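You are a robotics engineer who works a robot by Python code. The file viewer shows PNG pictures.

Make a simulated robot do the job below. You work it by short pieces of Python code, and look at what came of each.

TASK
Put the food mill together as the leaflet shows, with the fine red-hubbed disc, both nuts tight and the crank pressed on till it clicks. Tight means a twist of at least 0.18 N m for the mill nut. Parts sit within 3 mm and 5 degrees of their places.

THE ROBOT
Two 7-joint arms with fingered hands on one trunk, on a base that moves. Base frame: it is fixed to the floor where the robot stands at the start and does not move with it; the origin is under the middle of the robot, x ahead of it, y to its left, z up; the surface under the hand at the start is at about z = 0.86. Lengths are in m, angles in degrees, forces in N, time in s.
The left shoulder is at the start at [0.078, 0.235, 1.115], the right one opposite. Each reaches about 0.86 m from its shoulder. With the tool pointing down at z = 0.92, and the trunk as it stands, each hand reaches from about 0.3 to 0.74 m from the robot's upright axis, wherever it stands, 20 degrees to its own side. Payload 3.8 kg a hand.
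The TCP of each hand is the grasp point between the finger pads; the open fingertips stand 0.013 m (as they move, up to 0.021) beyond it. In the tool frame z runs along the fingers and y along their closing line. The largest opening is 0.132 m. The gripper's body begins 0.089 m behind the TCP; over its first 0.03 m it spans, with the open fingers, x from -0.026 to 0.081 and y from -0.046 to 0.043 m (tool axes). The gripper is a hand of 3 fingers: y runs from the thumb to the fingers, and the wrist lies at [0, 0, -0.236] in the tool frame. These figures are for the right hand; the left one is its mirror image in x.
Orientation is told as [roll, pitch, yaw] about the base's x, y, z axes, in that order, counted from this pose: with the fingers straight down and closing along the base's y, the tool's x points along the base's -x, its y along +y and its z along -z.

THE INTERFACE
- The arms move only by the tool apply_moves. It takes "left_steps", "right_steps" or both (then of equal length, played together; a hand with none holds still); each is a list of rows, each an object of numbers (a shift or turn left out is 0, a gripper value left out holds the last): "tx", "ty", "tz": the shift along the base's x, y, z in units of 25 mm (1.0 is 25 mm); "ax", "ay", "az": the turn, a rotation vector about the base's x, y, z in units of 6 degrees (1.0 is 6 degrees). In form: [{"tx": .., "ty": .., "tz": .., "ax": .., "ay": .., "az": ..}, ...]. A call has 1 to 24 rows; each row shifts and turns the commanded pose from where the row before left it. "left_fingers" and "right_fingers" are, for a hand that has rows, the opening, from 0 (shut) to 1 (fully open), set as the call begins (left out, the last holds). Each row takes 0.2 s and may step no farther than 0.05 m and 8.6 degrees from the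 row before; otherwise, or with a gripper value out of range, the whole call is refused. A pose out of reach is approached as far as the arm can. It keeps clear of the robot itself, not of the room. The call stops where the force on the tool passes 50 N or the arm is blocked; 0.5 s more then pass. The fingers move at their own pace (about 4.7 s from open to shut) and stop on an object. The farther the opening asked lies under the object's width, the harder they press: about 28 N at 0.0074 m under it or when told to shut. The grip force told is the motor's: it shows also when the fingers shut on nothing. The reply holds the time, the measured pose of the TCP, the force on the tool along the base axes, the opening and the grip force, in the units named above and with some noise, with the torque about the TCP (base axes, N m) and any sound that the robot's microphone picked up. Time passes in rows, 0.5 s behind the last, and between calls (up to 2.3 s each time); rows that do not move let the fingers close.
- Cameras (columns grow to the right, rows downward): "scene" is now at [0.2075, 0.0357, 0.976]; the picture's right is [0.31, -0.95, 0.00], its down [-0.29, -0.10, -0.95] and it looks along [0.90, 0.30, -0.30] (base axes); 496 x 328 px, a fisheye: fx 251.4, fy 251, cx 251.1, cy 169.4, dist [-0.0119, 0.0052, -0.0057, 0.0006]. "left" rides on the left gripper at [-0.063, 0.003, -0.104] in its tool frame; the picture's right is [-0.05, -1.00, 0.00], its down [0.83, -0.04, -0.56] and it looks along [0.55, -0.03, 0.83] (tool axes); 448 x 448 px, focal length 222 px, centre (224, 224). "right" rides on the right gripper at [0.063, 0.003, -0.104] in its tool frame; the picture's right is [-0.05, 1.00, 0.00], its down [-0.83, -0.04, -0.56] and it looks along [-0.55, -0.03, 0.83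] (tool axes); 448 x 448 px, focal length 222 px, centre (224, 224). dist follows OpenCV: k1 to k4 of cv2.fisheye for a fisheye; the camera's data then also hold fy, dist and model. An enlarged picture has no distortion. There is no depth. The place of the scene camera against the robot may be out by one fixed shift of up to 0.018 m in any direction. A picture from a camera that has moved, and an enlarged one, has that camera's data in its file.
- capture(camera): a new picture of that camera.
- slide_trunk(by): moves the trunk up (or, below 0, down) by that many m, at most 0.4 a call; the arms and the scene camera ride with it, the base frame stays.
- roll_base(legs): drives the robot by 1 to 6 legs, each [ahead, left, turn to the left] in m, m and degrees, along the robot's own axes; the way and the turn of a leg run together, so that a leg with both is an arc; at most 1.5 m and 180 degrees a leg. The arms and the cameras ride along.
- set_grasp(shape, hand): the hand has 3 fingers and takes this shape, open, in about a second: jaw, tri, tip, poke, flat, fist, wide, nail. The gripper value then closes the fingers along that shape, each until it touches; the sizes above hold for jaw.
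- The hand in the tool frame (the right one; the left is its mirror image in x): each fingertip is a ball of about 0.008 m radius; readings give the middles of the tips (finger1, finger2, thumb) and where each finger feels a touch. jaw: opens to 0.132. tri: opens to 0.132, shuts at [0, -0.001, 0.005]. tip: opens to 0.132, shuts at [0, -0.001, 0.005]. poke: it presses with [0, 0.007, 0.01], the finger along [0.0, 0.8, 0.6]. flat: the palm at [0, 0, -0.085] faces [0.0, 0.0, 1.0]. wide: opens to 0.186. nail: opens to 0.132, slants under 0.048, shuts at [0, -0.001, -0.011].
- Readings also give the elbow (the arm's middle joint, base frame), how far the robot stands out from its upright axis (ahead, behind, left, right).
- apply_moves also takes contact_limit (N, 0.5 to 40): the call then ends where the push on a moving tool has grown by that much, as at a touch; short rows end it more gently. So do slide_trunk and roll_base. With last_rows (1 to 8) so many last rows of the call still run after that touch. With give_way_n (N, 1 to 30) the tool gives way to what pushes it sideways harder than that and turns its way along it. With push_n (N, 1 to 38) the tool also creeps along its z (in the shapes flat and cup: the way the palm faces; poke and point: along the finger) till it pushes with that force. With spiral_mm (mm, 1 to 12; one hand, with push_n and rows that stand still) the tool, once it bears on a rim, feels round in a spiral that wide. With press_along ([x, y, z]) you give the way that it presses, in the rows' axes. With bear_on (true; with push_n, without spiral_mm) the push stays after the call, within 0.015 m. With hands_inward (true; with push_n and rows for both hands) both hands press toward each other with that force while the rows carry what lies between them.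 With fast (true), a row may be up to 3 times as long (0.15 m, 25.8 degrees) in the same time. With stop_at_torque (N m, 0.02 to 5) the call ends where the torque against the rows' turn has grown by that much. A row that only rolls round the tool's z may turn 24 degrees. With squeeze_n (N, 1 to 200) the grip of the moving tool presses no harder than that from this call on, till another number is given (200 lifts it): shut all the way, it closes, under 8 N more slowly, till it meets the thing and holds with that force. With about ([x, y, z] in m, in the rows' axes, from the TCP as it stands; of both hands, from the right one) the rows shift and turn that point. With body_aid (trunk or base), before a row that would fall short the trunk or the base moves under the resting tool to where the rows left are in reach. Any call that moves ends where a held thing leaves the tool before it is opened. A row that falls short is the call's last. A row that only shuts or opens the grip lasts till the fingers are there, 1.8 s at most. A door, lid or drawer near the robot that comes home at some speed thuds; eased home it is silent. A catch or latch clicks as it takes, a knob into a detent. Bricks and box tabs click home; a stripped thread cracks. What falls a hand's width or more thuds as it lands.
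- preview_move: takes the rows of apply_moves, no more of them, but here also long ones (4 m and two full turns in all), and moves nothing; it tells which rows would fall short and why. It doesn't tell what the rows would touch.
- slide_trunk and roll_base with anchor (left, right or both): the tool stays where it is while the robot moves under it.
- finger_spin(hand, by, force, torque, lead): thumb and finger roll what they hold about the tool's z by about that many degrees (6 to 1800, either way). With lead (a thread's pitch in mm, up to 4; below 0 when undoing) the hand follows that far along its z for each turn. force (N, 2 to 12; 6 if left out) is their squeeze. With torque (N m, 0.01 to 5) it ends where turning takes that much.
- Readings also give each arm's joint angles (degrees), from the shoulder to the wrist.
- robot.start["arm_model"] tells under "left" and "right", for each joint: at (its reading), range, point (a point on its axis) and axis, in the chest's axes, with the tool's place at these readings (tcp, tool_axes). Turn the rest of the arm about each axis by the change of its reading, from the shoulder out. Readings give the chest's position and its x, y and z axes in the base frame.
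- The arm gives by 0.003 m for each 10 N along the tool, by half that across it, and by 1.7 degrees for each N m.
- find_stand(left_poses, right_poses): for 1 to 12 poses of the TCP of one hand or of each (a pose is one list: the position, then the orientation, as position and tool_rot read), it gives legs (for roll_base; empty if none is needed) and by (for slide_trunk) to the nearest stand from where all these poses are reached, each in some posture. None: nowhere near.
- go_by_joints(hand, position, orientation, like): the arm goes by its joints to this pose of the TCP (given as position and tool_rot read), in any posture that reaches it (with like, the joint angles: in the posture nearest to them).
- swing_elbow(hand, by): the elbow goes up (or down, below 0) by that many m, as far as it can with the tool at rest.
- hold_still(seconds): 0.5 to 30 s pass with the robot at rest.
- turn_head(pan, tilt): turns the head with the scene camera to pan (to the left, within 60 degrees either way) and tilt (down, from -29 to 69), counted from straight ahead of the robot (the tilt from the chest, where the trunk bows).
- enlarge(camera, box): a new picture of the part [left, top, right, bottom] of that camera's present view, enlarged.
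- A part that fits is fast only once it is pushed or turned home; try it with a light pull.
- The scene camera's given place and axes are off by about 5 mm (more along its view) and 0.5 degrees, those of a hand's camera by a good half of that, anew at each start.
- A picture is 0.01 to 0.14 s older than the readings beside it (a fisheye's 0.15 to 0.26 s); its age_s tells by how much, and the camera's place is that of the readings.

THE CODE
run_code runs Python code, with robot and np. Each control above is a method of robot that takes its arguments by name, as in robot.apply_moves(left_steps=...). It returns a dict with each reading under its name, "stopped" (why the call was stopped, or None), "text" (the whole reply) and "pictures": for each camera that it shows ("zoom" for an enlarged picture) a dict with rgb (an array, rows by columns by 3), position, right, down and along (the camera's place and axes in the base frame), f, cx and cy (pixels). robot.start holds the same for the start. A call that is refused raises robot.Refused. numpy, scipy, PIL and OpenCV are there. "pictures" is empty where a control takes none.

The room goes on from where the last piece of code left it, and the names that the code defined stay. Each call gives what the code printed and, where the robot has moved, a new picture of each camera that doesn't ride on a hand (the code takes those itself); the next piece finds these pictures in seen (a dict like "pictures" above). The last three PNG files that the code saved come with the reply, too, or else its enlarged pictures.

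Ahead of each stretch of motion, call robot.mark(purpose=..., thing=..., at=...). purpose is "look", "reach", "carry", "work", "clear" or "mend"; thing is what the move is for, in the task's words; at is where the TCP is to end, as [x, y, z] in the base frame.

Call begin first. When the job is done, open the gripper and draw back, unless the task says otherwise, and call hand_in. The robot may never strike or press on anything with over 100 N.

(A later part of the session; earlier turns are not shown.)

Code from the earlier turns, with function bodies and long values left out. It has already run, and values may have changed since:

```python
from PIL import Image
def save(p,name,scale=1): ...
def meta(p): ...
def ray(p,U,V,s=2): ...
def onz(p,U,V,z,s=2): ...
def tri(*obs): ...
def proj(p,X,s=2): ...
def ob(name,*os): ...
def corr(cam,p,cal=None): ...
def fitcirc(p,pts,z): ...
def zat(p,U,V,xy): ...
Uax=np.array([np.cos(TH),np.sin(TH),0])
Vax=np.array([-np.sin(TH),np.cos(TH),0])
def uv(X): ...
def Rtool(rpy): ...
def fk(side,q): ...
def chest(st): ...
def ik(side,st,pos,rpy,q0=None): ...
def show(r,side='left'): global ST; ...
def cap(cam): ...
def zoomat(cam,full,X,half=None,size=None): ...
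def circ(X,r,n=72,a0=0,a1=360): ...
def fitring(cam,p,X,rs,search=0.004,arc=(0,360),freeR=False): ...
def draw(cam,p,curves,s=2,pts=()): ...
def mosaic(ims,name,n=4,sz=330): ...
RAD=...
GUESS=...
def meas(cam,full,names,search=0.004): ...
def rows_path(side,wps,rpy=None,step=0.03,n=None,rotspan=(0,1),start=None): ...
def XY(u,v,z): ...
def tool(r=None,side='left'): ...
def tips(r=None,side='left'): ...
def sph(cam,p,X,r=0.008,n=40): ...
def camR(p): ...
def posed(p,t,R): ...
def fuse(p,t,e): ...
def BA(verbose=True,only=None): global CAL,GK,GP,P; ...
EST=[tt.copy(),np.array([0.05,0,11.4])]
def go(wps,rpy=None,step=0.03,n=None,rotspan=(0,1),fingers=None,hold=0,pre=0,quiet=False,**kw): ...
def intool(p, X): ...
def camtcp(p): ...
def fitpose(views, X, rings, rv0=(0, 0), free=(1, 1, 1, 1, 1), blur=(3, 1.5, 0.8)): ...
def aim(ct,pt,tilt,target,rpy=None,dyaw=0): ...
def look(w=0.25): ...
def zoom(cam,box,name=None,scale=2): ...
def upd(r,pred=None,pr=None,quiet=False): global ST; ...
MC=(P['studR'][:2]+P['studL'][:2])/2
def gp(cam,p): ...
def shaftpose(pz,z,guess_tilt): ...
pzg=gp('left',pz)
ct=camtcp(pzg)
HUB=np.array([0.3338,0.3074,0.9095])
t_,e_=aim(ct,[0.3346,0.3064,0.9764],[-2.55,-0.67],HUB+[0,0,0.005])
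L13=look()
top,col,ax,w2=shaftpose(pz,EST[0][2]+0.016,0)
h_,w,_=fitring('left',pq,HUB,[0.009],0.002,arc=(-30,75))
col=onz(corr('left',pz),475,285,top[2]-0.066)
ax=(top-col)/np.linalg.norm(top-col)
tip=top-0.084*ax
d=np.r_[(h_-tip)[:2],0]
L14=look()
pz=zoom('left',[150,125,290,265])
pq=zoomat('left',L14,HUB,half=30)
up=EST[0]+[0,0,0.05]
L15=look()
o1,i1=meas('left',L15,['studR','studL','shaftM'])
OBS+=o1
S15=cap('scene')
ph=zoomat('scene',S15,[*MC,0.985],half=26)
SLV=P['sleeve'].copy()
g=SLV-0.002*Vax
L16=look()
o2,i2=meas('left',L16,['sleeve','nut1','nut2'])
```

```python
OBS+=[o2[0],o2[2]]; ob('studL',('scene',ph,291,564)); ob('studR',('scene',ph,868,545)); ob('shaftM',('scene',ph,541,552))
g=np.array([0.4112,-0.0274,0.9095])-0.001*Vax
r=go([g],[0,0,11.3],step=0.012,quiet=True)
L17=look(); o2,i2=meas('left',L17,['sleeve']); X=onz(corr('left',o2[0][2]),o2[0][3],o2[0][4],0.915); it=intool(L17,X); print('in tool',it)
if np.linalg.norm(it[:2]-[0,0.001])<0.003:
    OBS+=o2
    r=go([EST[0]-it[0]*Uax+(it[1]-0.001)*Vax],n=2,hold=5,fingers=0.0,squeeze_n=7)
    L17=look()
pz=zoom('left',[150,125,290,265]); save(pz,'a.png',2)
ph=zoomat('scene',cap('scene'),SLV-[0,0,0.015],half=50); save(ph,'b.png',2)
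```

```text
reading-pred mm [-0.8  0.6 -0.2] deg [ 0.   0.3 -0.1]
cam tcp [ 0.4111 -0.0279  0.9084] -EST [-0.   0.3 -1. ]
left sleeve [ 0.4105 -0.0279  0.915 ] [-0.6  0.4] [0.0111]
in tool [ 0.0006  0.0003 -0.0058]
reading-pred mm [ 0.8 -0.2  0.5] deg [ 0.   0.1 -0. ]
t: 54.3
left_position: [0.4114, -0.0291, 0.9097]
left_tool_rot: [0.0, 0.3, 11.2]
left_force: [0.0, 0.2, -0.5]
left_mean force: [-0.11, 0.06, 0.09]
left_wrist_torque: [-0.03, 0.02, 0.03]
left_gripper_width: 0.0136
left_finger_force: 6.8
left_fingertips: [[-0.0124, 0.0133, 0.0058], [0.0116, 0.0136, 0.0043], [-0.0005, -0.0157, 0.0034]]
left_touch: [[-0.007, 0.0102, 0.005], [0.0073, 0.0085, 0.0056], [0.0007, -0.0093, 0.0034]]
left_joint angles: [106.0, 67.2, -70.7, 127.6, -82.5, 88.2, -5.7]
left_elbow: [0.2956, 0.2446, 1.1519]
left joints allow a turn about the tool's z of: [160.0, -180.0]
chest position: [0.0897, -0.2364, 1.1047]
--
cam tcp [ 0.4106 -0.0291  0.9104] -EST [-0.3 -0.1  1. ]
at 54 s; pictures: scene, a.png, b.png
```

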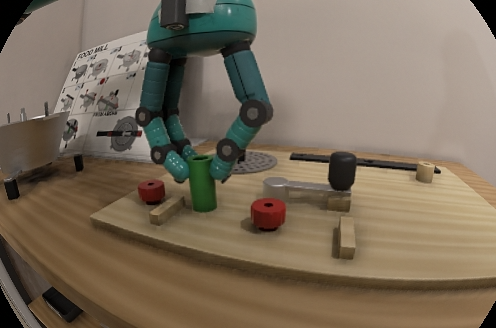

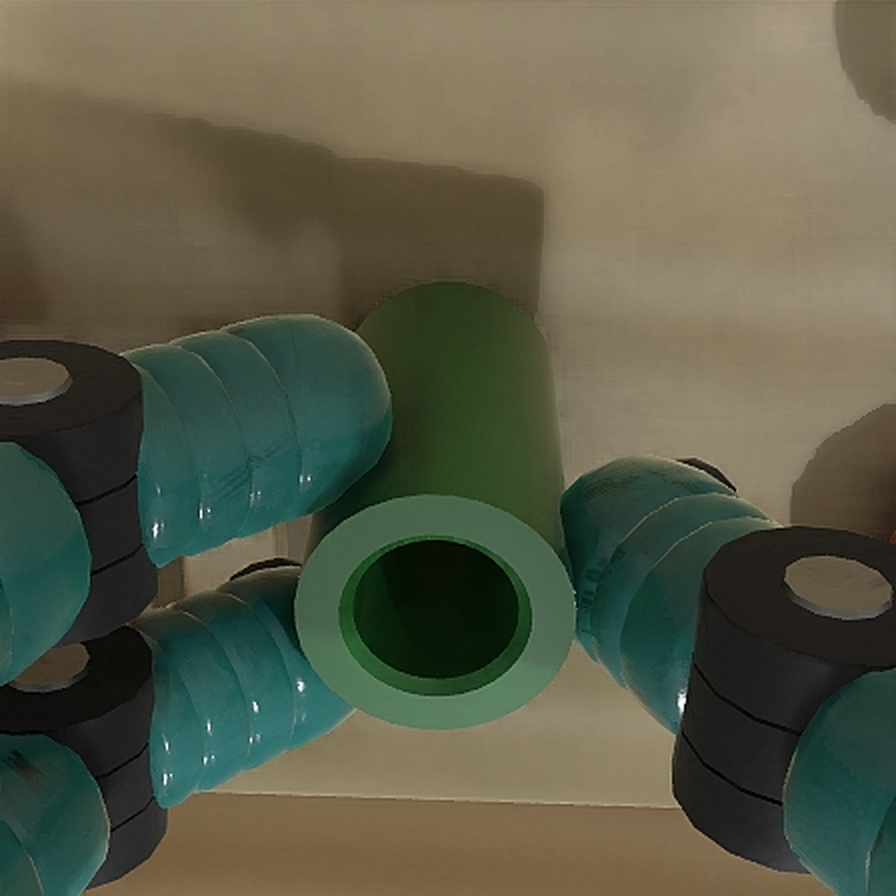

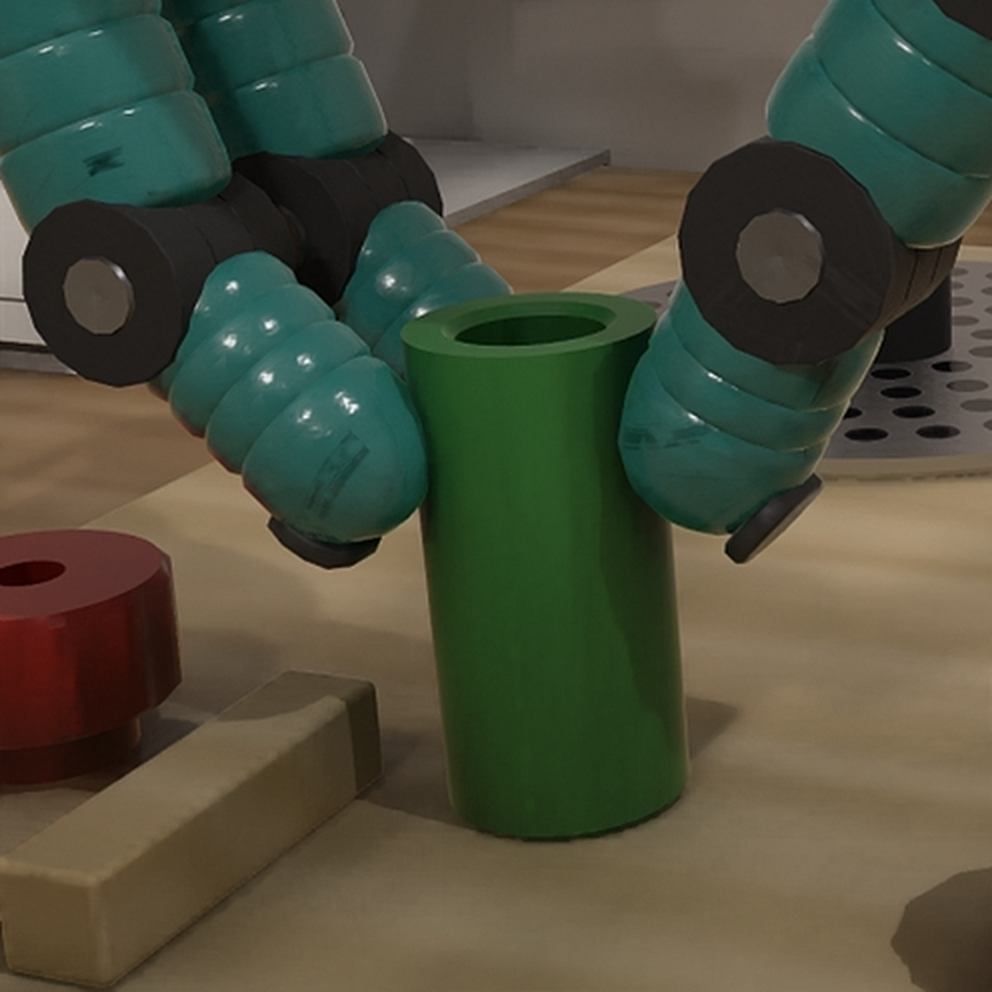

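```python
BA(only=['studR','studL','shaftM'])
SM=P['shaftM'].copy()
robot.mark(purpose='carry',thing='green sleeve',at=[float(SM[0]),float(SM[1]),0.954])
tgt=np.array([SM[0],SM[1],1.029])-0.0015*Vax
r=go([EST[0]+[0,0,0.04],XY(0.393,0.0,1.025),XY(0.389,0.14,1.042),tgt],[2.0,0,11.3],step=0.033,rotspan=(0.1,1))
L18=look()
o1,i1=meas('left',L18,['studR','studL'])
pz=zoom('left',[165,140,275,250]); save(pz,'a.png',2)
S18=cap('scene'); ph=zoomat('scene',S18,[*MC,0.995],half=26); save(ph,'b.png',2); mosaic(i1,'c.png')
```

```text
cost 34.21577923830278 473 old [ 0.0174 -0.2383  0.1169 -0.2367 -0.523   2.7333  0.0575]
scene [-0.2956  0.9325  0.7772] [-0.0331  0.1601  0.48  ] sd [2.7263 2.8036 3.9875]
left [1.6373 0.7823 6.0265] [-0.0099  0.0314  0.1778] sd [0.4301 0.4545 0.8647]
right [ 0.6286  0.4627 -1.2675] [-0.0945  0.0338 -0.0302] sd [0.8846 1.0752 0.8677]
shift [ 7.2825  4.3401 -6.9063]
last groups [('left', array([-0.1, -0.4,  0.1])), ('scene', array([-0., -0., -0.])), ('left', array([ 0.3, -0.1, -0.2]))]
shaftM [0.3337 0.3073 0.9828] [0.7 0.5 1. ] [0.1, 0.4]
studL [0.3146 0.4074 0.982 ] [0.7 0.6 0.8] [0.4, 0.7, 0.2, 0.4, 0.2, 0.3, 0.3]
studR [0.3547 0.2071 0.982 ] [0.6 0.5 0.8] [0.1, 0.2, 0.3, 0.2, 0.2, 0.3, 0.3, 0.4, 0.1, 0.2]
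reading-pred mm [-0.9  0.3 -1.9] deg [-0.1 -0.1 -0.2]
t: 58.2
left_position: [0.3331, 0.3062, 1.0271]
left_tool_rot: [1.9, -0.1, 11.1]
left_force: [0.0, 0.2, 0.4]
left_wrist_torque: [0.0, 0.02, -0.01]
left_gripper_width: 0.0137
left_finger_force: 5.7
left_fingertips: [[-0.0124, 0.0133, 0.0058], [0.0116, 0.0136, 0.0043], [-0.0005, -0.0157, 0.0034]]
left_touch: [[-0.0068, 0.0093, 0.0049], [0.008, 0.0095, 0.0049], [0.0, -0.0088, 0.0035]]
left_joint angles: [96.8, 117.1, -62.1, 107.6, -70.1, 97.2, -72.3]
left_elbow: [0.0395, 0.3047, 1.2192]
left joints allow a turn about the tool's z of: [100.0, -240.0]
chest position: [0.0892, -0.2365, 1.1059]
--
cam tcp [0.3334 0.3065 1.0286] -EST [-0.3  0.6  0.2]
left studR [0.355  0.2069 0.982 ] [ 0.3 -0.2] [0.002]
left studL [0.3149 0.4072 0.982 ] [ 0.3 -0.2] [0.002]
at 58 s; pictures: scene, a.png, b.png, c.png
```

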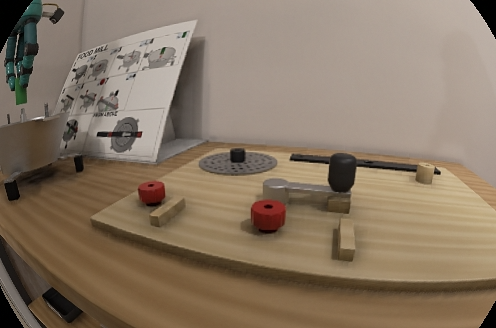

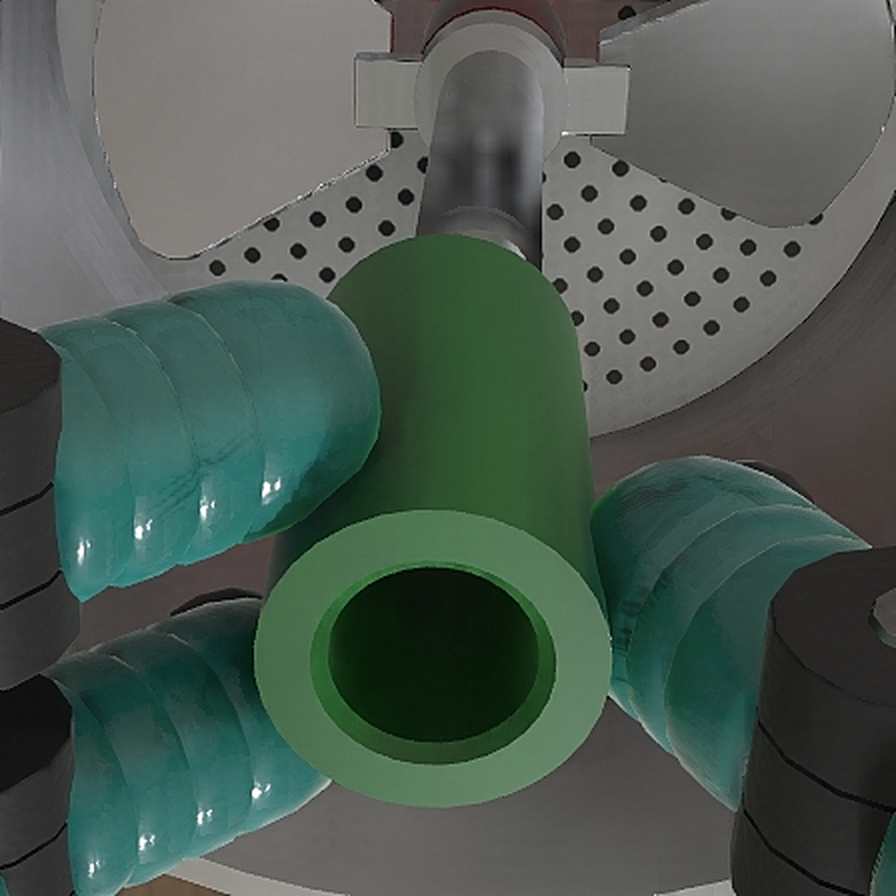

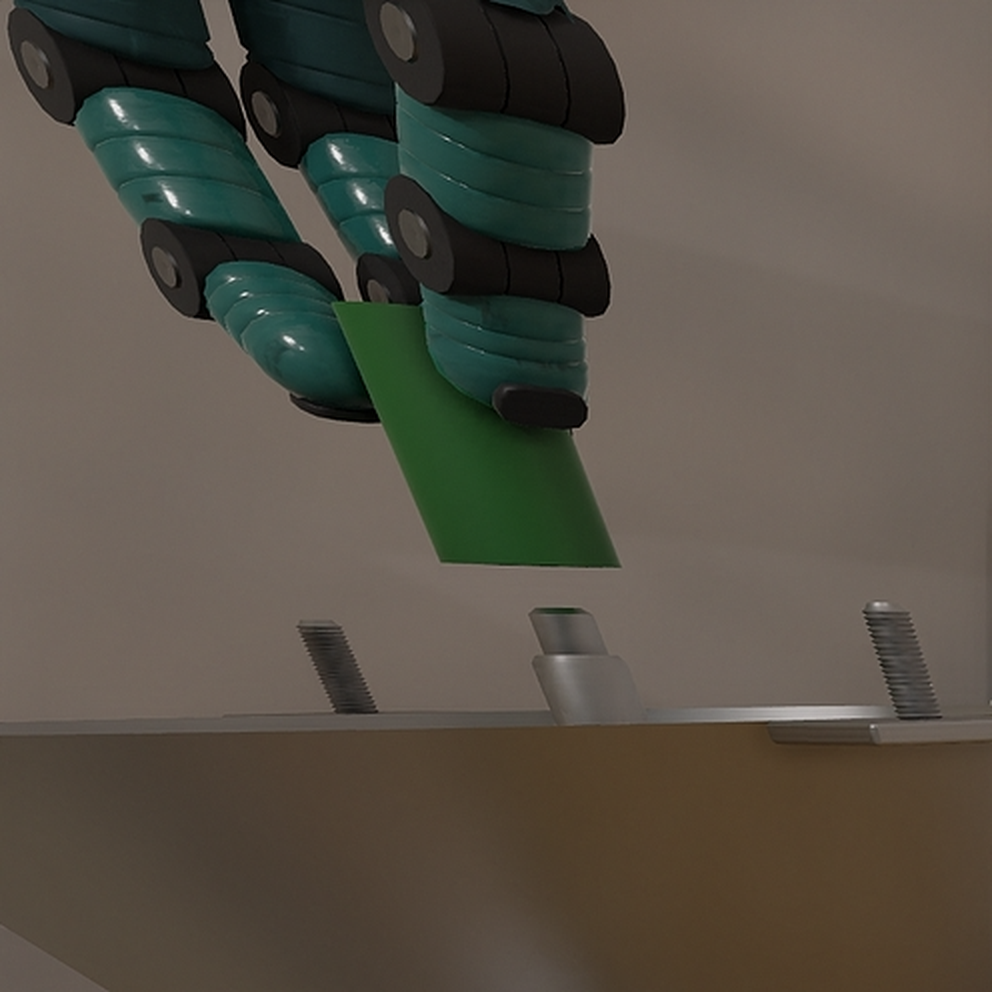

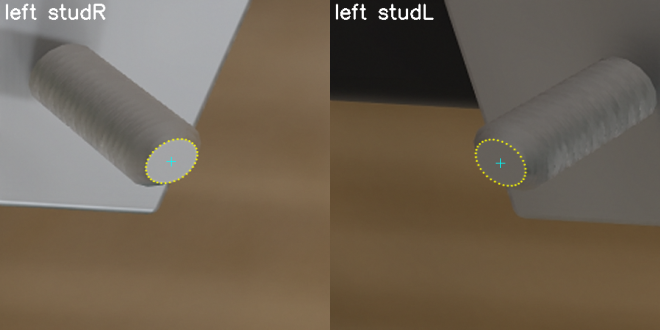

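```python
OBS+=o1; ob('studL',('scene',ph,317,620)); ob('studR',('scene',ph,879,601)); ob('shaftM',('scene',ph,558,608))
BA(False)
pzg=gp('left',pz); phg=gp('scene',ph); ct=camtcp(pzg); zt=ct[2]+0.0058
top,w,_=fitring('left',pzg,onz(corr('left',pzg),433,650,zt),[0.0111],0.002)
bot,w2,_=fitring('left',pzg,onz(corr('left',pzg),453,350,zt-0.044),[0.0111],0.003,arc=(-65,70))
print('top',top,'bot',bot,P['shaftM'],tri((corr('left',pzg),*w2),(corr('scene',phg),532,565)))
Image.fromarray(draw('left',pzg,[circ(top,0.0111,36),circ(bot,0.0111,36),circ(P['shaftM'],0.004,18)])).save('a.png')
Image.fromarray(draw('scene',phg,[circ(top,0.0111,36),circ(bot,0.0111,36),circ(P['shaftM'],0.004,18)])).save('b.png')
```

```text
top [0.3323 0.3073 1.0342] bot [0.3328 0.3088 0.9902] [0.3337 0.3073 0.9828] (array([0.333 , 0.3089, 0.9907]), [0.0, 0.0])
at 58 s; pictures: a.png, b.png
```

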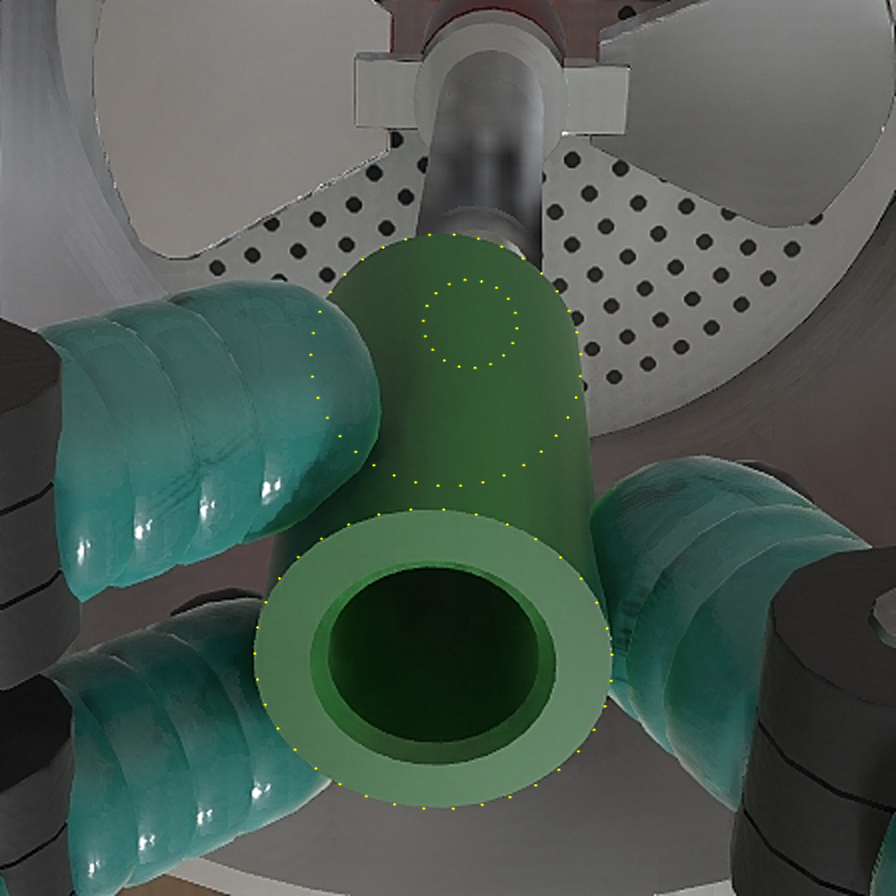

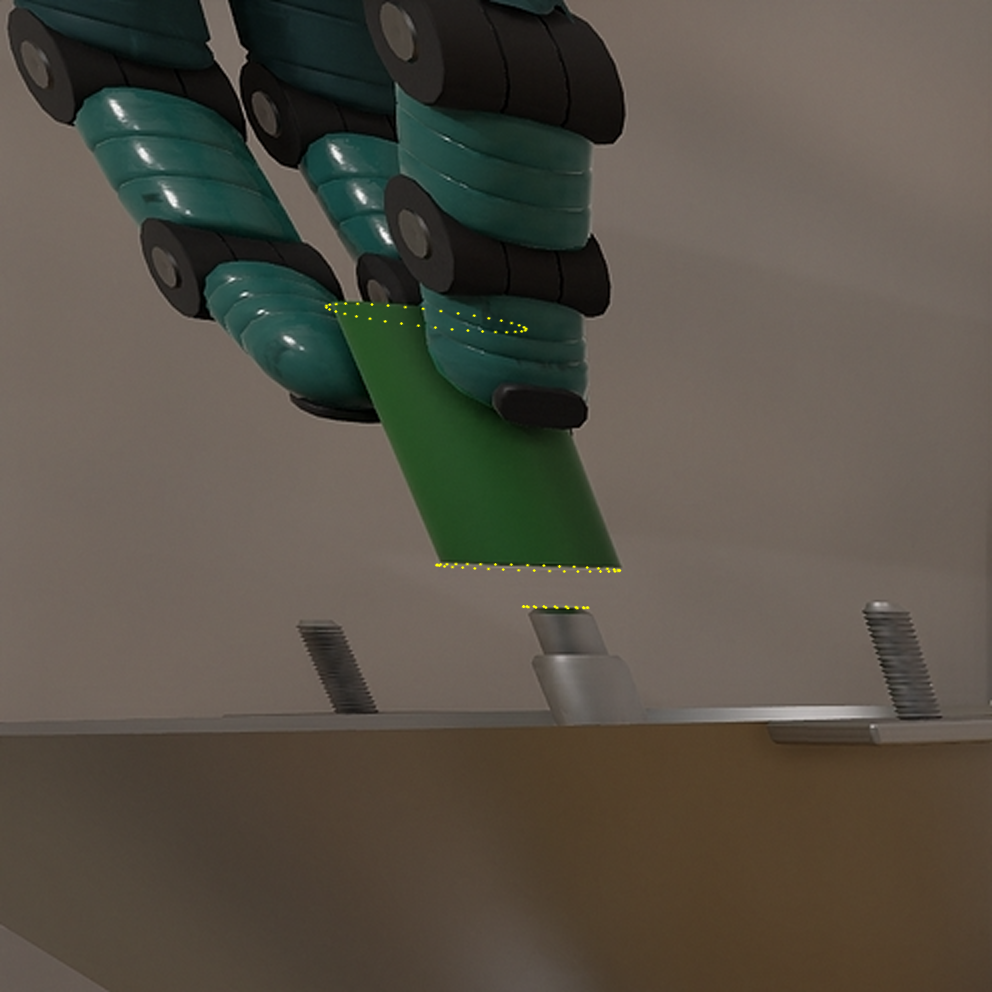

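```python
EST[0]=ct.copy()
t_,e_=aim(ct,[0.333,0.3089,0.9907],[1.95,-0.35],[0.3338,0.3073,0.9145]); print(t_,e_)
r=go([[t_[0],t_[1],ct[2]-0.01],t_],e_,n=16,rotspan=(0,0.15),contact_limit=3.5)
L19=look()
pz=zoom('left',[165,140,275,250]); save(pz,'a.png',2)
```

```text
[0.3344 0.3059 0.9522] [ 0.0948  0.6614 11.1703]
reading-pred mm [ 1.6 -1.4  1.6] deg [ 0.1 -0.2  0.1]
t: 61.8
left_position: [0.336, 0.3045, 0.9538]
left_tool_rot: [0.2, 0.5, 11.3]
left_force: [0.1, -0.6, 3.0]
left_wrist_torque: [0.02, 0.01, 0.04]
left_gripper_width: 0.0136
left_finger_force: 7.3
left_fingertips: [[-0.0114, 0.0141, 0.0051], [0.0126, 0.0151, 0.005], [-0.0005, -0.0157, 0.0034]]
left_touch: [[-0.006, 0.0106, 0.0047], [0.0072, 0.0102, 0.0051], [0.0, -0.0093, 0.0037]]
left_joint angles: [96.2, 117.2, -74.5, 111.2, -72.4, 84.4, -72.9]
left_elbow: [0.0393, 0.3089, 1.2124]
left joints allow a turn about the tool's z of: [100.0, -240.0]
chest position: [0.0891, -0.2366, 1.1056]
--
cam tcp [0.3342 0.3047 0.9536] -EST [-0.8 -0.7  0.9]
at 62 s; pictures: scene, a.png
```

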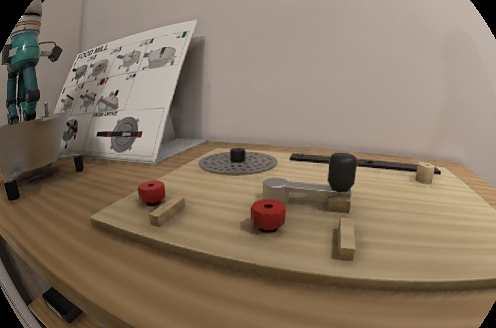

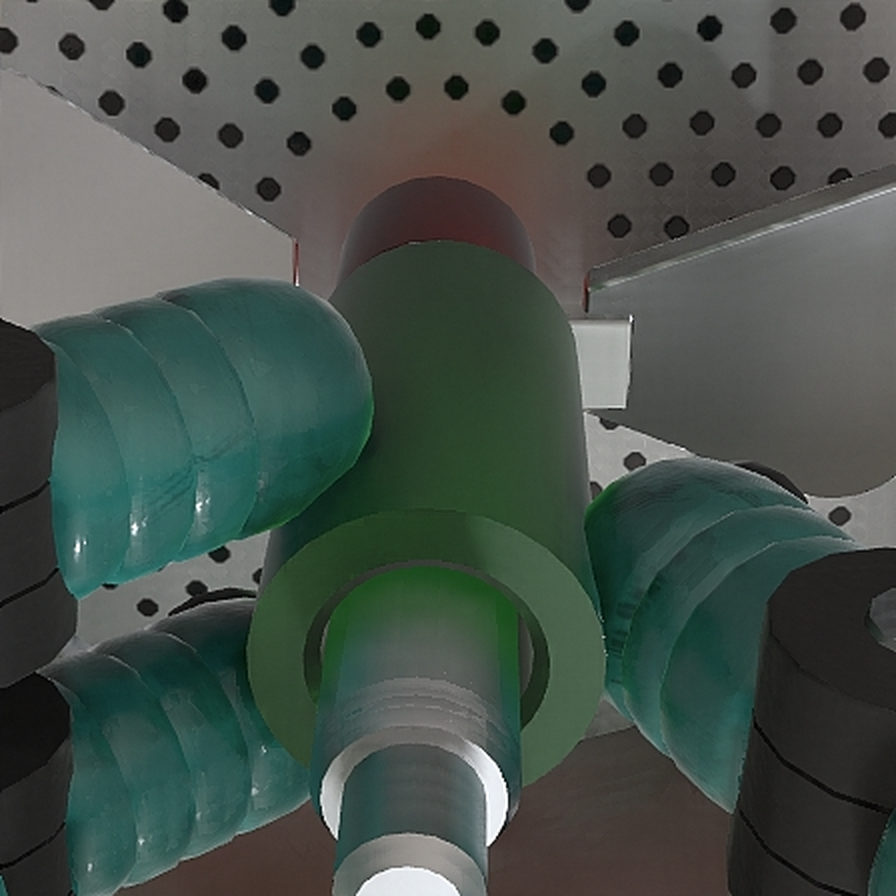

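```python
up=EST[0].copy(); up[2]=1.01
robot.mark(purpose='clear',thing='green sleeve',at=up.tolist())
r=go([up],[0,0,11.3],n=5,pre=3,fingers=0.5,rotspan=(0.3,1),quiet=True)
L20=look(); save(L20,'l.png',2)
RAD['shaftM2']=[0.0028]; GUESS['shaftM2']=P['shaftM'].copy()
o1,i1=meas('left',L20,['studR','studL','shaftM2']); OBS+=o1
S20=cap('scene'); ph=zoomat('scene',S20,[*MC,0.985],half=26); save(ph,'b.png',2)
BC=P['barc'].copy()
robot.mark(purpose='reach',thing='cross bar',at=[float(BC[0]),float(BC[1]),0.88])
r=robot.set_grasp(shape='nail',hand='left'); upd(r,EST[0],EST[1],True)
r=go([XY(0.44,0.02,1.012),XY(0.56,-0.22,0.97),[BC[0],BC[1],0.92]],[0,0,101.5],n=21,fingers=0.30)
L21=look(); save(L21,'l.png',2)
S21=cap('scene'); pf=zoomat('scene',S21,[BC[0],BC[1],0.9],half=35); save(pf,'c.png',2)
```

```text
reading-pred mm [-0.3 -0.8  0.1] deg [ 0.1 -0.1 -0.1]
cam tcp [0.334  0.3061 1.011 ] -EST [-0.7  1.1  1. ]
left studR [0.3543 0.2071 0.982 ] [-0.5  0. ] [0.002]
left studL [0.314  0.4074 0.982 ] [-0.7  0.1] [0.002]
left shaftM2 [0.3335 0.307  0.9828] [-0.2 -0.2] [0.0028]
reading-pred mm [ 0.3 -0.6 -0.4] deg [ 0.   0.1 -0. ]
reading-pred mm [ 1.9  1.4 -1.7] deg [-0.1  0.  -0.1]
t: 70.5
left_position: [0.6284, -0.1472, 0.9183]
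left_tool_rot: [-0.1, 0.0, 101.4]
left_force: [-0.3, -0.5, 0.0]
left_wrist_torque: [0.04, 0.0, -0.02]
left_gripper_width: 0.0398
left_finger_force: 0.0
left_fingertips: [[-0.0122, 0.0291, -0.0107], [0.0117, 0.0266, -0.0117], [-0.0003, -0.0283, -0.012]]
left_joint angles: [117.6, 28.6, -78.0, 62.7, -83.2, 90.3, 59.5]
left_elbow: [0.4035, 0.054, 1.1522]
left joints allow a turn about the tool's z of: [230.0, -110.0]
chest position: [0.0889, -0.2363, 1.1056]
--
cam tcp [ 0.6288 -0.15    0.9189] -EST [ 1.7 -1.9 -0.5]
at 71 s; pictures: scene, b.png, l.png, c.png
```

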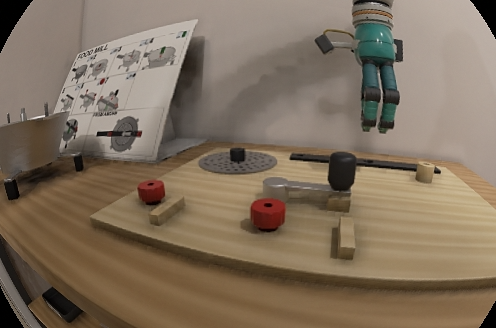

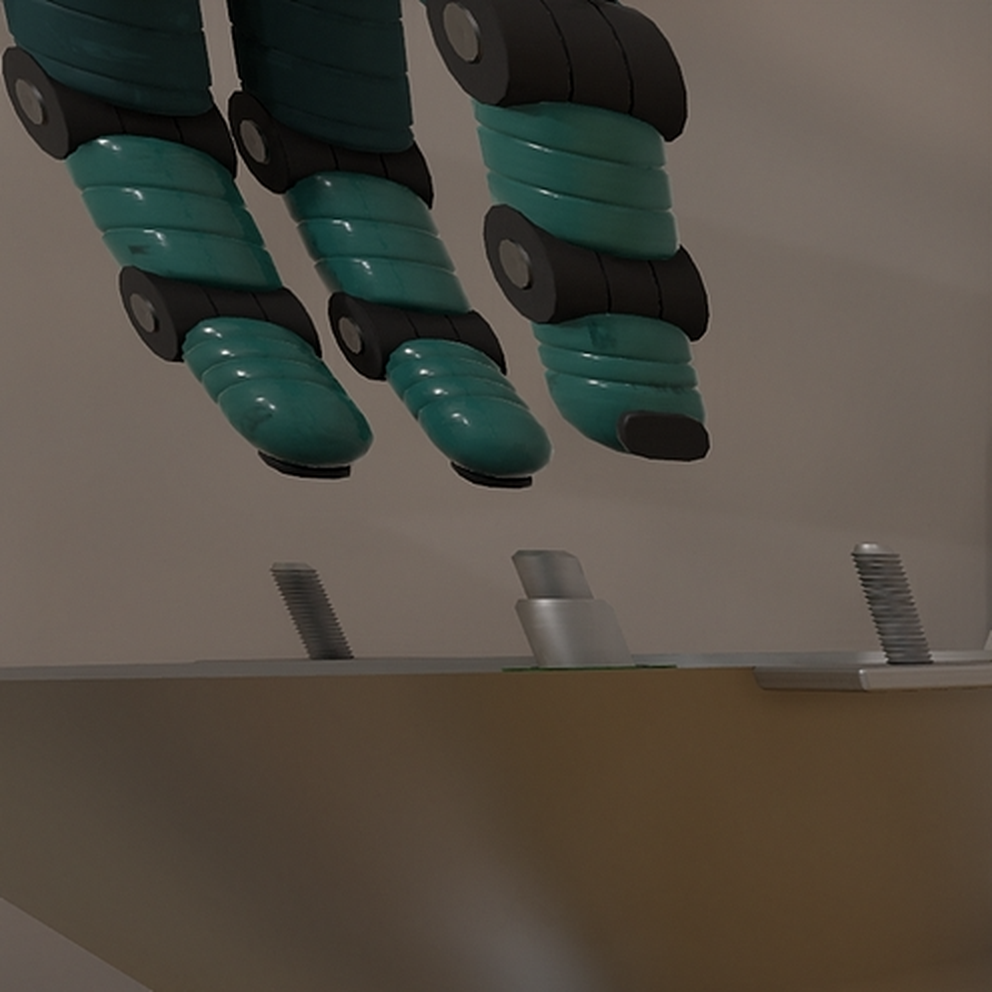

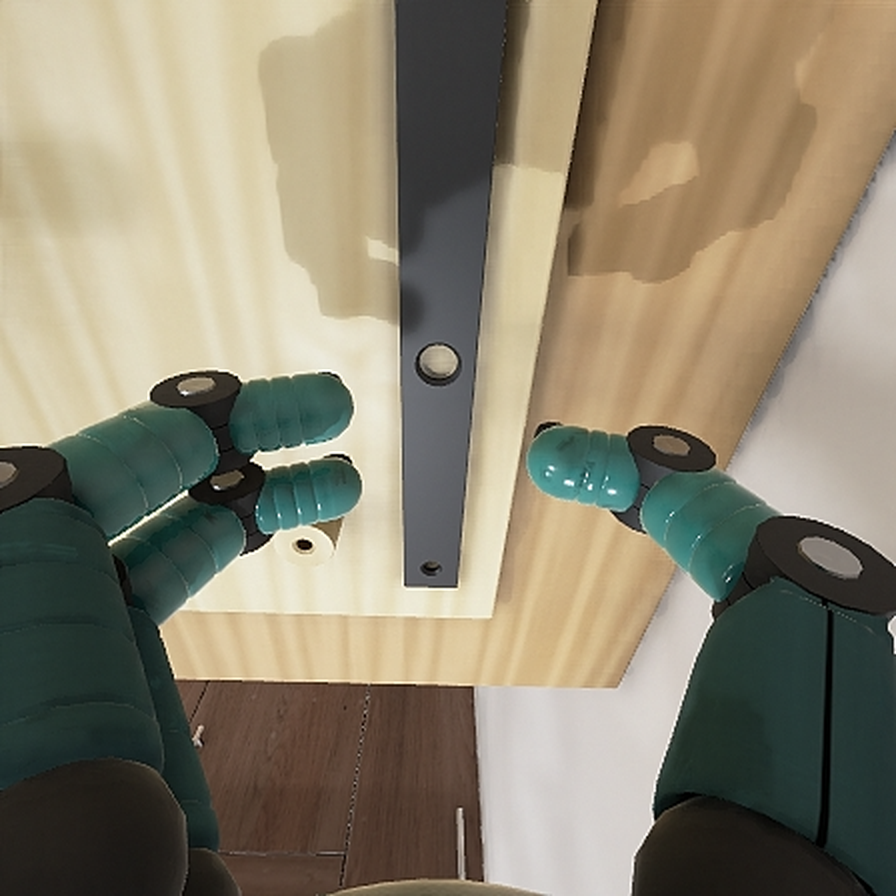

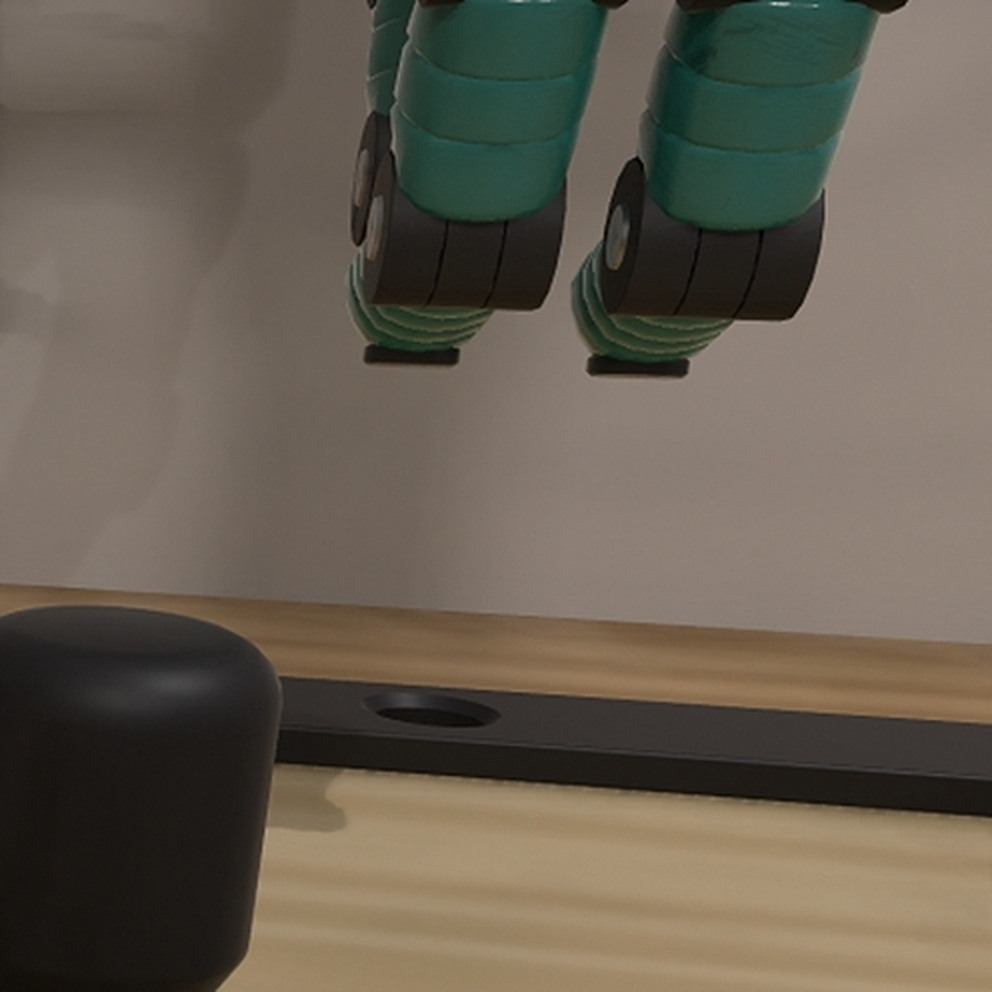

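```python
ob('studL',('scene',ph,290,562)); ob('studR',('scene',ph,867,543)); ob('shaftM2',('scene',ph,543,550))
o1,i1=meas('left',L21,['barc','bare2']); mosaic(i1,'c.png')
q=corr('left',L21); a_,b_,c2,d2=[onz(q,U,V,0.8759) for U,V in [(394,0),(404,585),(508,0),(458,586)]]
print('edge yaw',np.degrees(np.arctan2((a_-b_)[1],(a_-b_)[0])),np.degrees(np.arctan2((c2-d2)[1],(c2-d2)[0])),'width',uv(c2-a_),uv(d2-b_))
X=onz(corr('left',o1[0][2]),o1[0][3],o1[0][4],0.8759); X2=onz(corr('left',o1[1][2]),o1[1][3],o1[1][4],0.8759); print(np.degrees(np.arctan2((X-X2)[1],(X-X2)[0])),np.linalg.norm(X-X2))
assert np.linalg.norm(X-BC)<0.004
OBS+=o1
g=X-0.0005*Uax; g[2]=0.8725
r=go([g+[0,0,0.02],g],[0,0,101.5],step=0.014,fingers=0.265,quiet=True)
r=robot.apply_moves(left_steps=[{}]*3,push_n=3); upd(r)
L22=look()
pz=zoom('left',[140,140,300,300]); save(pz,'a.png',2)
S21=cap('scene'); pf=zoomat('scene',S21,[BC[0],BC[1],0.88],half=25); save(pf,'b.png',2)
```

```text
left barc [ 0.6261 -0.1496  0.8759] [-0.4 -1. ] [0.0081]
left bare2 [ 0.647  -0.2505  0.876 ] [-0.2 -1.6] [0.0052]
edge yaw 101.75302862238331 101.75286893310441 width [0.0264 0.0014 0.    ] [0.0264 0.0005 0.    ]
101.72468610819548 0.10317224641484282
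reading-pred mm [-0.7  1.3  0.4] deg [-0.1  0.1 -0.2]
t: 72.9
left_position: [0.626, -0.1493, 0.8693]
left_tool_rot: [-0.1, 0.1, 101.3]
left_force: [0.1, 0.6, 0.4]
left_mean force: [0.03, -0.2, 0.05]
left_wrist_torque: [0.02, -0.02, 0.0]
left_gripper_width: 0.0338
left_finger_force: 0.0
left_fingertips: [[-0.0128, 0.0258, -0.011], [0.0115, 0.0243, -0.0109], [0.0001, -0.0263, -0.0127]]
left_joint angles: [113.5, 27.6, -79.8, 63.9, -85.8, 86.0, 60.4]
left_elbow: [0.4086, 0.0574, 1.1235]
left joints allow a turn about the tool's z of: [230.0, -110.0]
chest position: [0.089, -0.2364, 1.1056]
--
cam tcp [ 0.6267 -0.1507  0.8682] -EST [ 0.7 -1.4 -1.1]
at 73 s; pictures: scene, c.png, a.png, b.png
```

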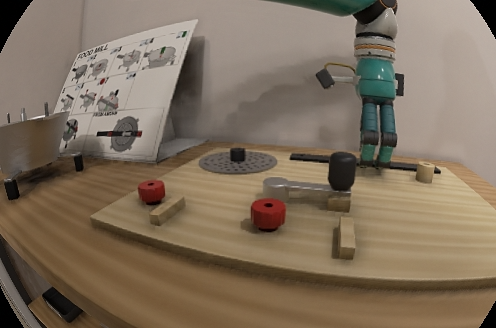

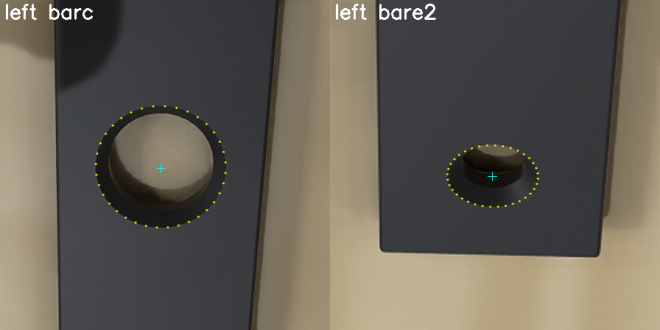

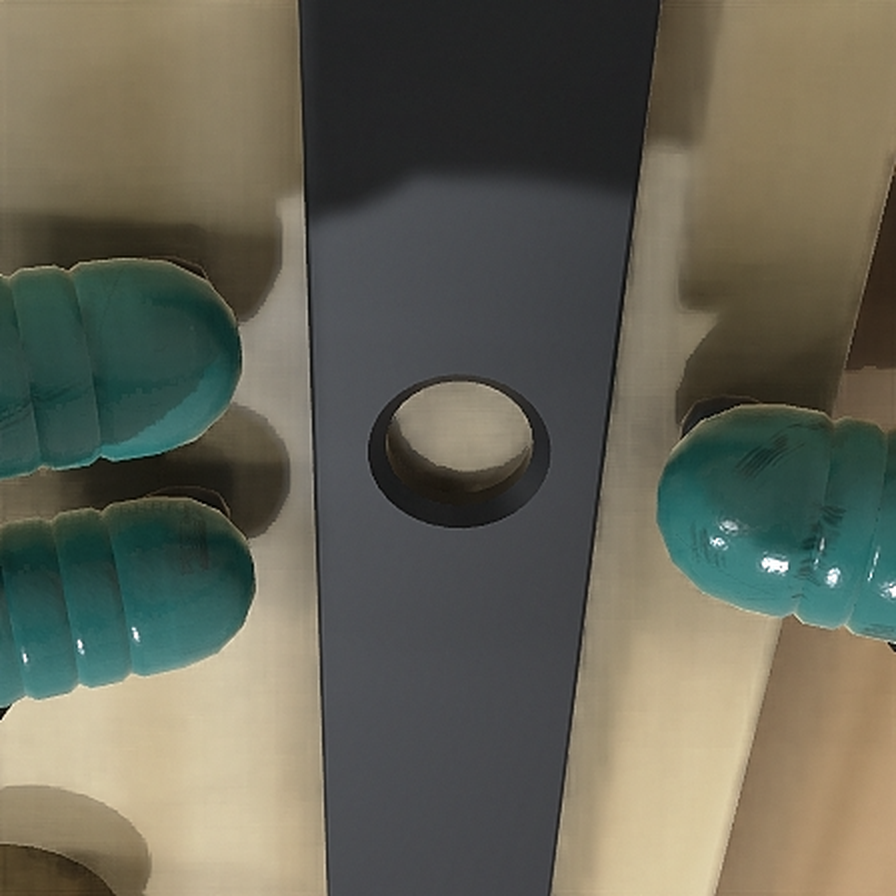

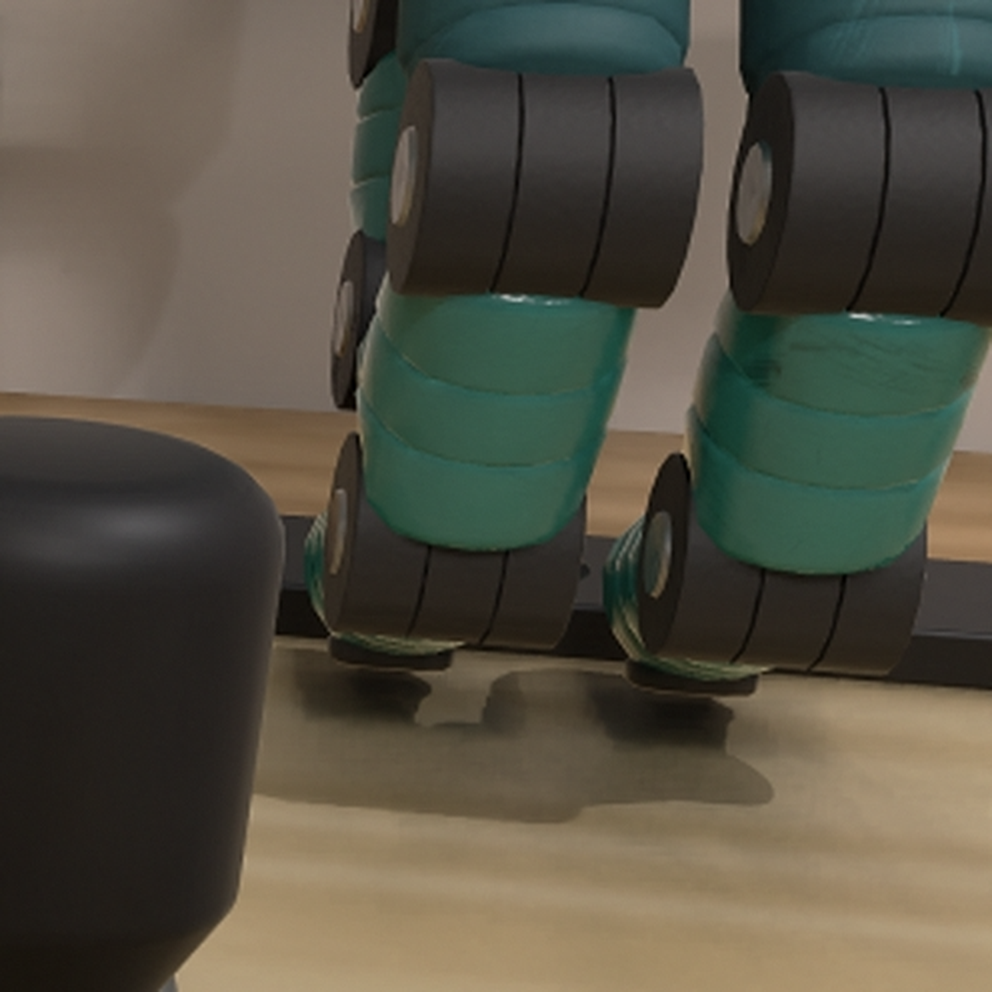

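```python
r=robot.apply_moves(left_steps=[{}]*3,push_n=3); upd(r)
r=robot.apply_moves(left_steps=[{}]*6,push_n=3,left_fingers=0.0,squeeze_n=8); upd(r)
L22=look()
pz=zoom('left',[140,140,300,300]); save(pz,'a.png',2)
S21=cap('scene'); pf=zoomat('scene',S21,[BC[0],BC[1],0.88],half=25); save(pf,'b.png',2)
```

```text
t: 73.8
left_position: [0.6253, -0.1497, 0.8677]
left_tool_rot: [-0.1, 0.1, 101.3]
left_force: [-0.2, -0.1, 3.5]
left_mean force: [0.16, -0.17, 1.25]
left_wrist_torque: [-0.04, 0.04, -0.01]
left_gripper_width: 0.034
left_finger_force: 0.0
left_fingertips: [[-0.0128, 0.0258, -0.011], [0.0115, 0.0243, -0.0109], [0.0001, -0.0263, -0.0127]]
left_touch: [[-0.0117, 0.0211, -0.0024], [0.0103, 0.0215, -0.0032], [0.0004, -0.025, -0.0034]]
left_joint angles: [113.3, 27.5, -79.9, 63.8, -85.9, 85.8, 60.3]
left_elbow: [0.4093, 0.0543, 1.1212]
left joints allow a turn about the tool's z of: [230.0, -110.0]
chest position: [0.0886, -0.2364, 1.1057]
--
t: 75.8
left_position: [0.6251, -0.1489, 0.8671]
left_tool_rot: [-0.1, 0.1, 101.3]
left_force: [0.1, -0.5, 2.6]
left_mean force: [0.11, -0.28, 2.76]
left_wrist_torque: [0.0, 0.0, 0.02]
left_gripper_width: 0.021
left_finger_force: 5.2
left_fingertips: [[-0.0119, 0.0169, -0.0116], [0.0125, 0.0168, -0.0109], [0.0004, -0.0205, -0.0126]]
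left_touch: [[-0.0118, 0.0131, -0.0059], [0.0129, 0.0109, -0.0072], [-0.0003, -0.0147, -0.0088]]
left_joint angles: [113.2, 27.5, -79.9, 63.8, -85.9, 85.8, 60.3]
left_elbow: [0.4105, 0.0579, 1.1244]
left joints allow a turn about the tool's z of: [230.0, -110.0]
chest position: [0.0887, -0.2365, 1.1056]
--
cam tcp [ 0.6253 -0.1498  0.868 ] -EST [ 0.2 -0.9  0.9]
at 76 s; pictures: scene, a.png, b.png
```

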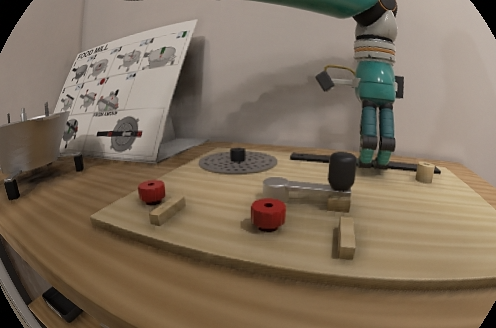

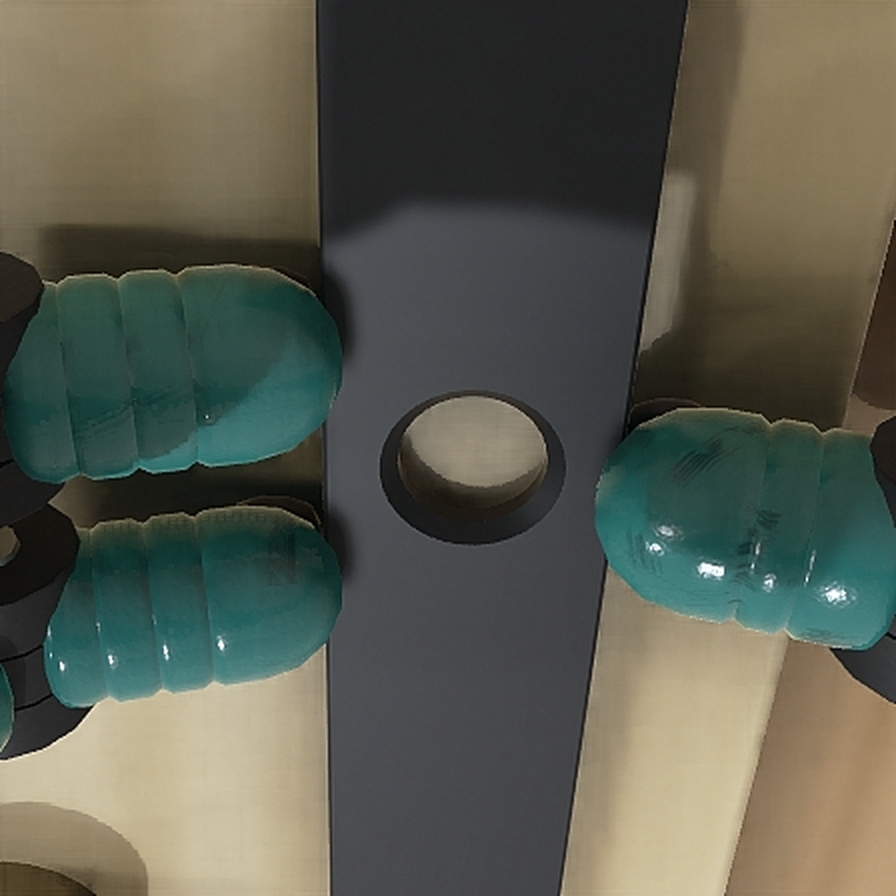

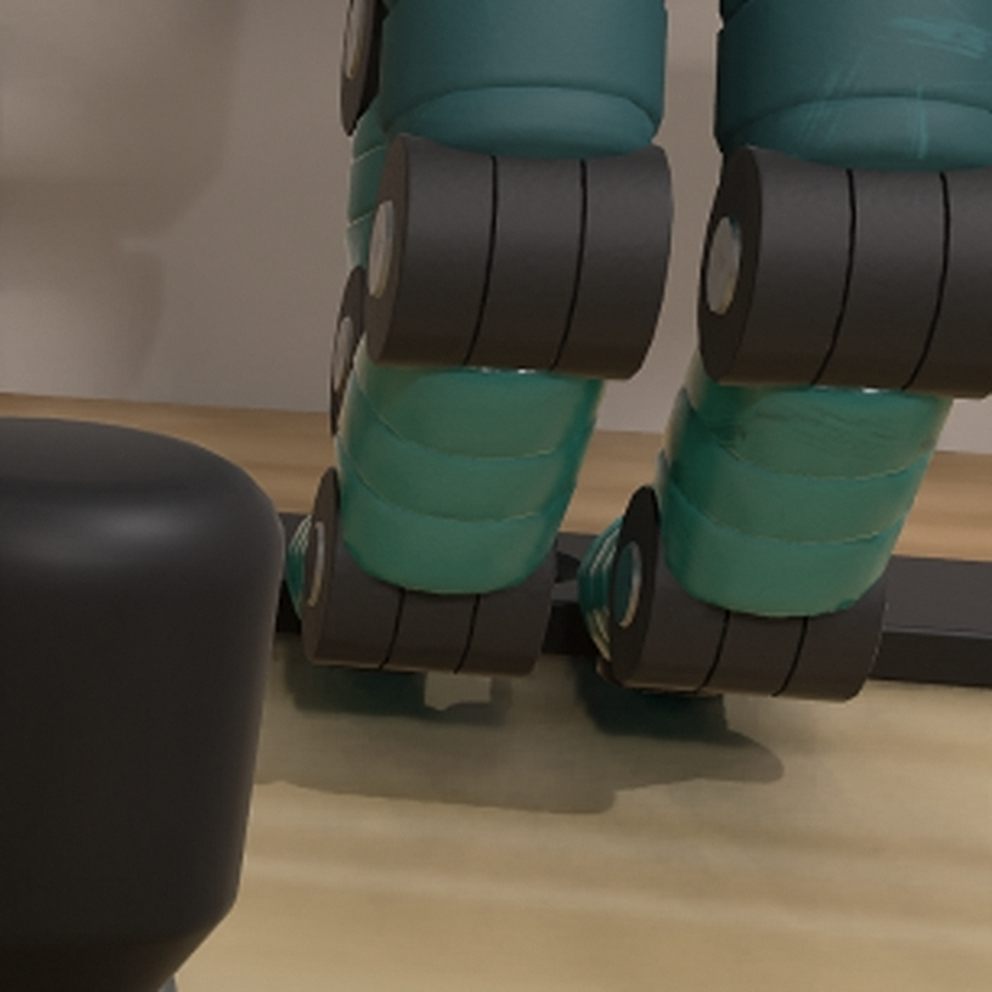

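```python
pz0=pz
robot.mark(purpose='carry',thing='cross bar',at=[float(MC[0]),float(MC[1]),0.958])
r=robot.apply_moves(left_steps=[{'tz':0.32}]*3); upd(r,EST[0]+[0,0,0.023],EST[1])
L23=look(); save(L23,'l.png',2)
pz=zoom('left',[140,140,300,300]); save(pz,'a.png',2)
S21=cap('scene'); pf=zoom('scene',[280,90,450,190],'b.png')
```

```text
reading-pred mm [ 0.   0.6 -0.9] deg [ 0.1 -0.1  0.2]
t: 76.8
left_position: [0.6252, -0.1485, 0.8894]
left_tool_rot: [0.0, 0.0, 101.5]
left_force: [-0.2, -0.2, -0.2]
left_wrist_torque: [0.02, 0.0, 0.02]
left_gripper_width: 0.0179
left_finger_force: 7.5
left_fingertips: [[-0.0122, 0.0167, -0.0113], [0.0117, 0.0156, -0.011], [-0.0002, -0.0201, -0.0108]]
left_touch: [[-0.0125, 0.0109, -0.0044], [0.0121, 0.0111, -0.0029], [-0.0014, -0.0146, -0.0025]]
left_joint angles: [115.1, 28.1, -79.0, 63.8, -84.8, 87.7, 60.3]
left_elbow: [0.4091, 0.0564, 1.1327]
left joints allow a turn about the tool's z of: [230.0, -110.0]
chest position: [0.089, -0.2364, 1.1056]
--
cam tcp [ 0.6269 -0.1511  0.8879] -EST [ 1.7 -2.2 -2.1]
at 77 s; pictures: scene, l.png, a.png, b.png
```

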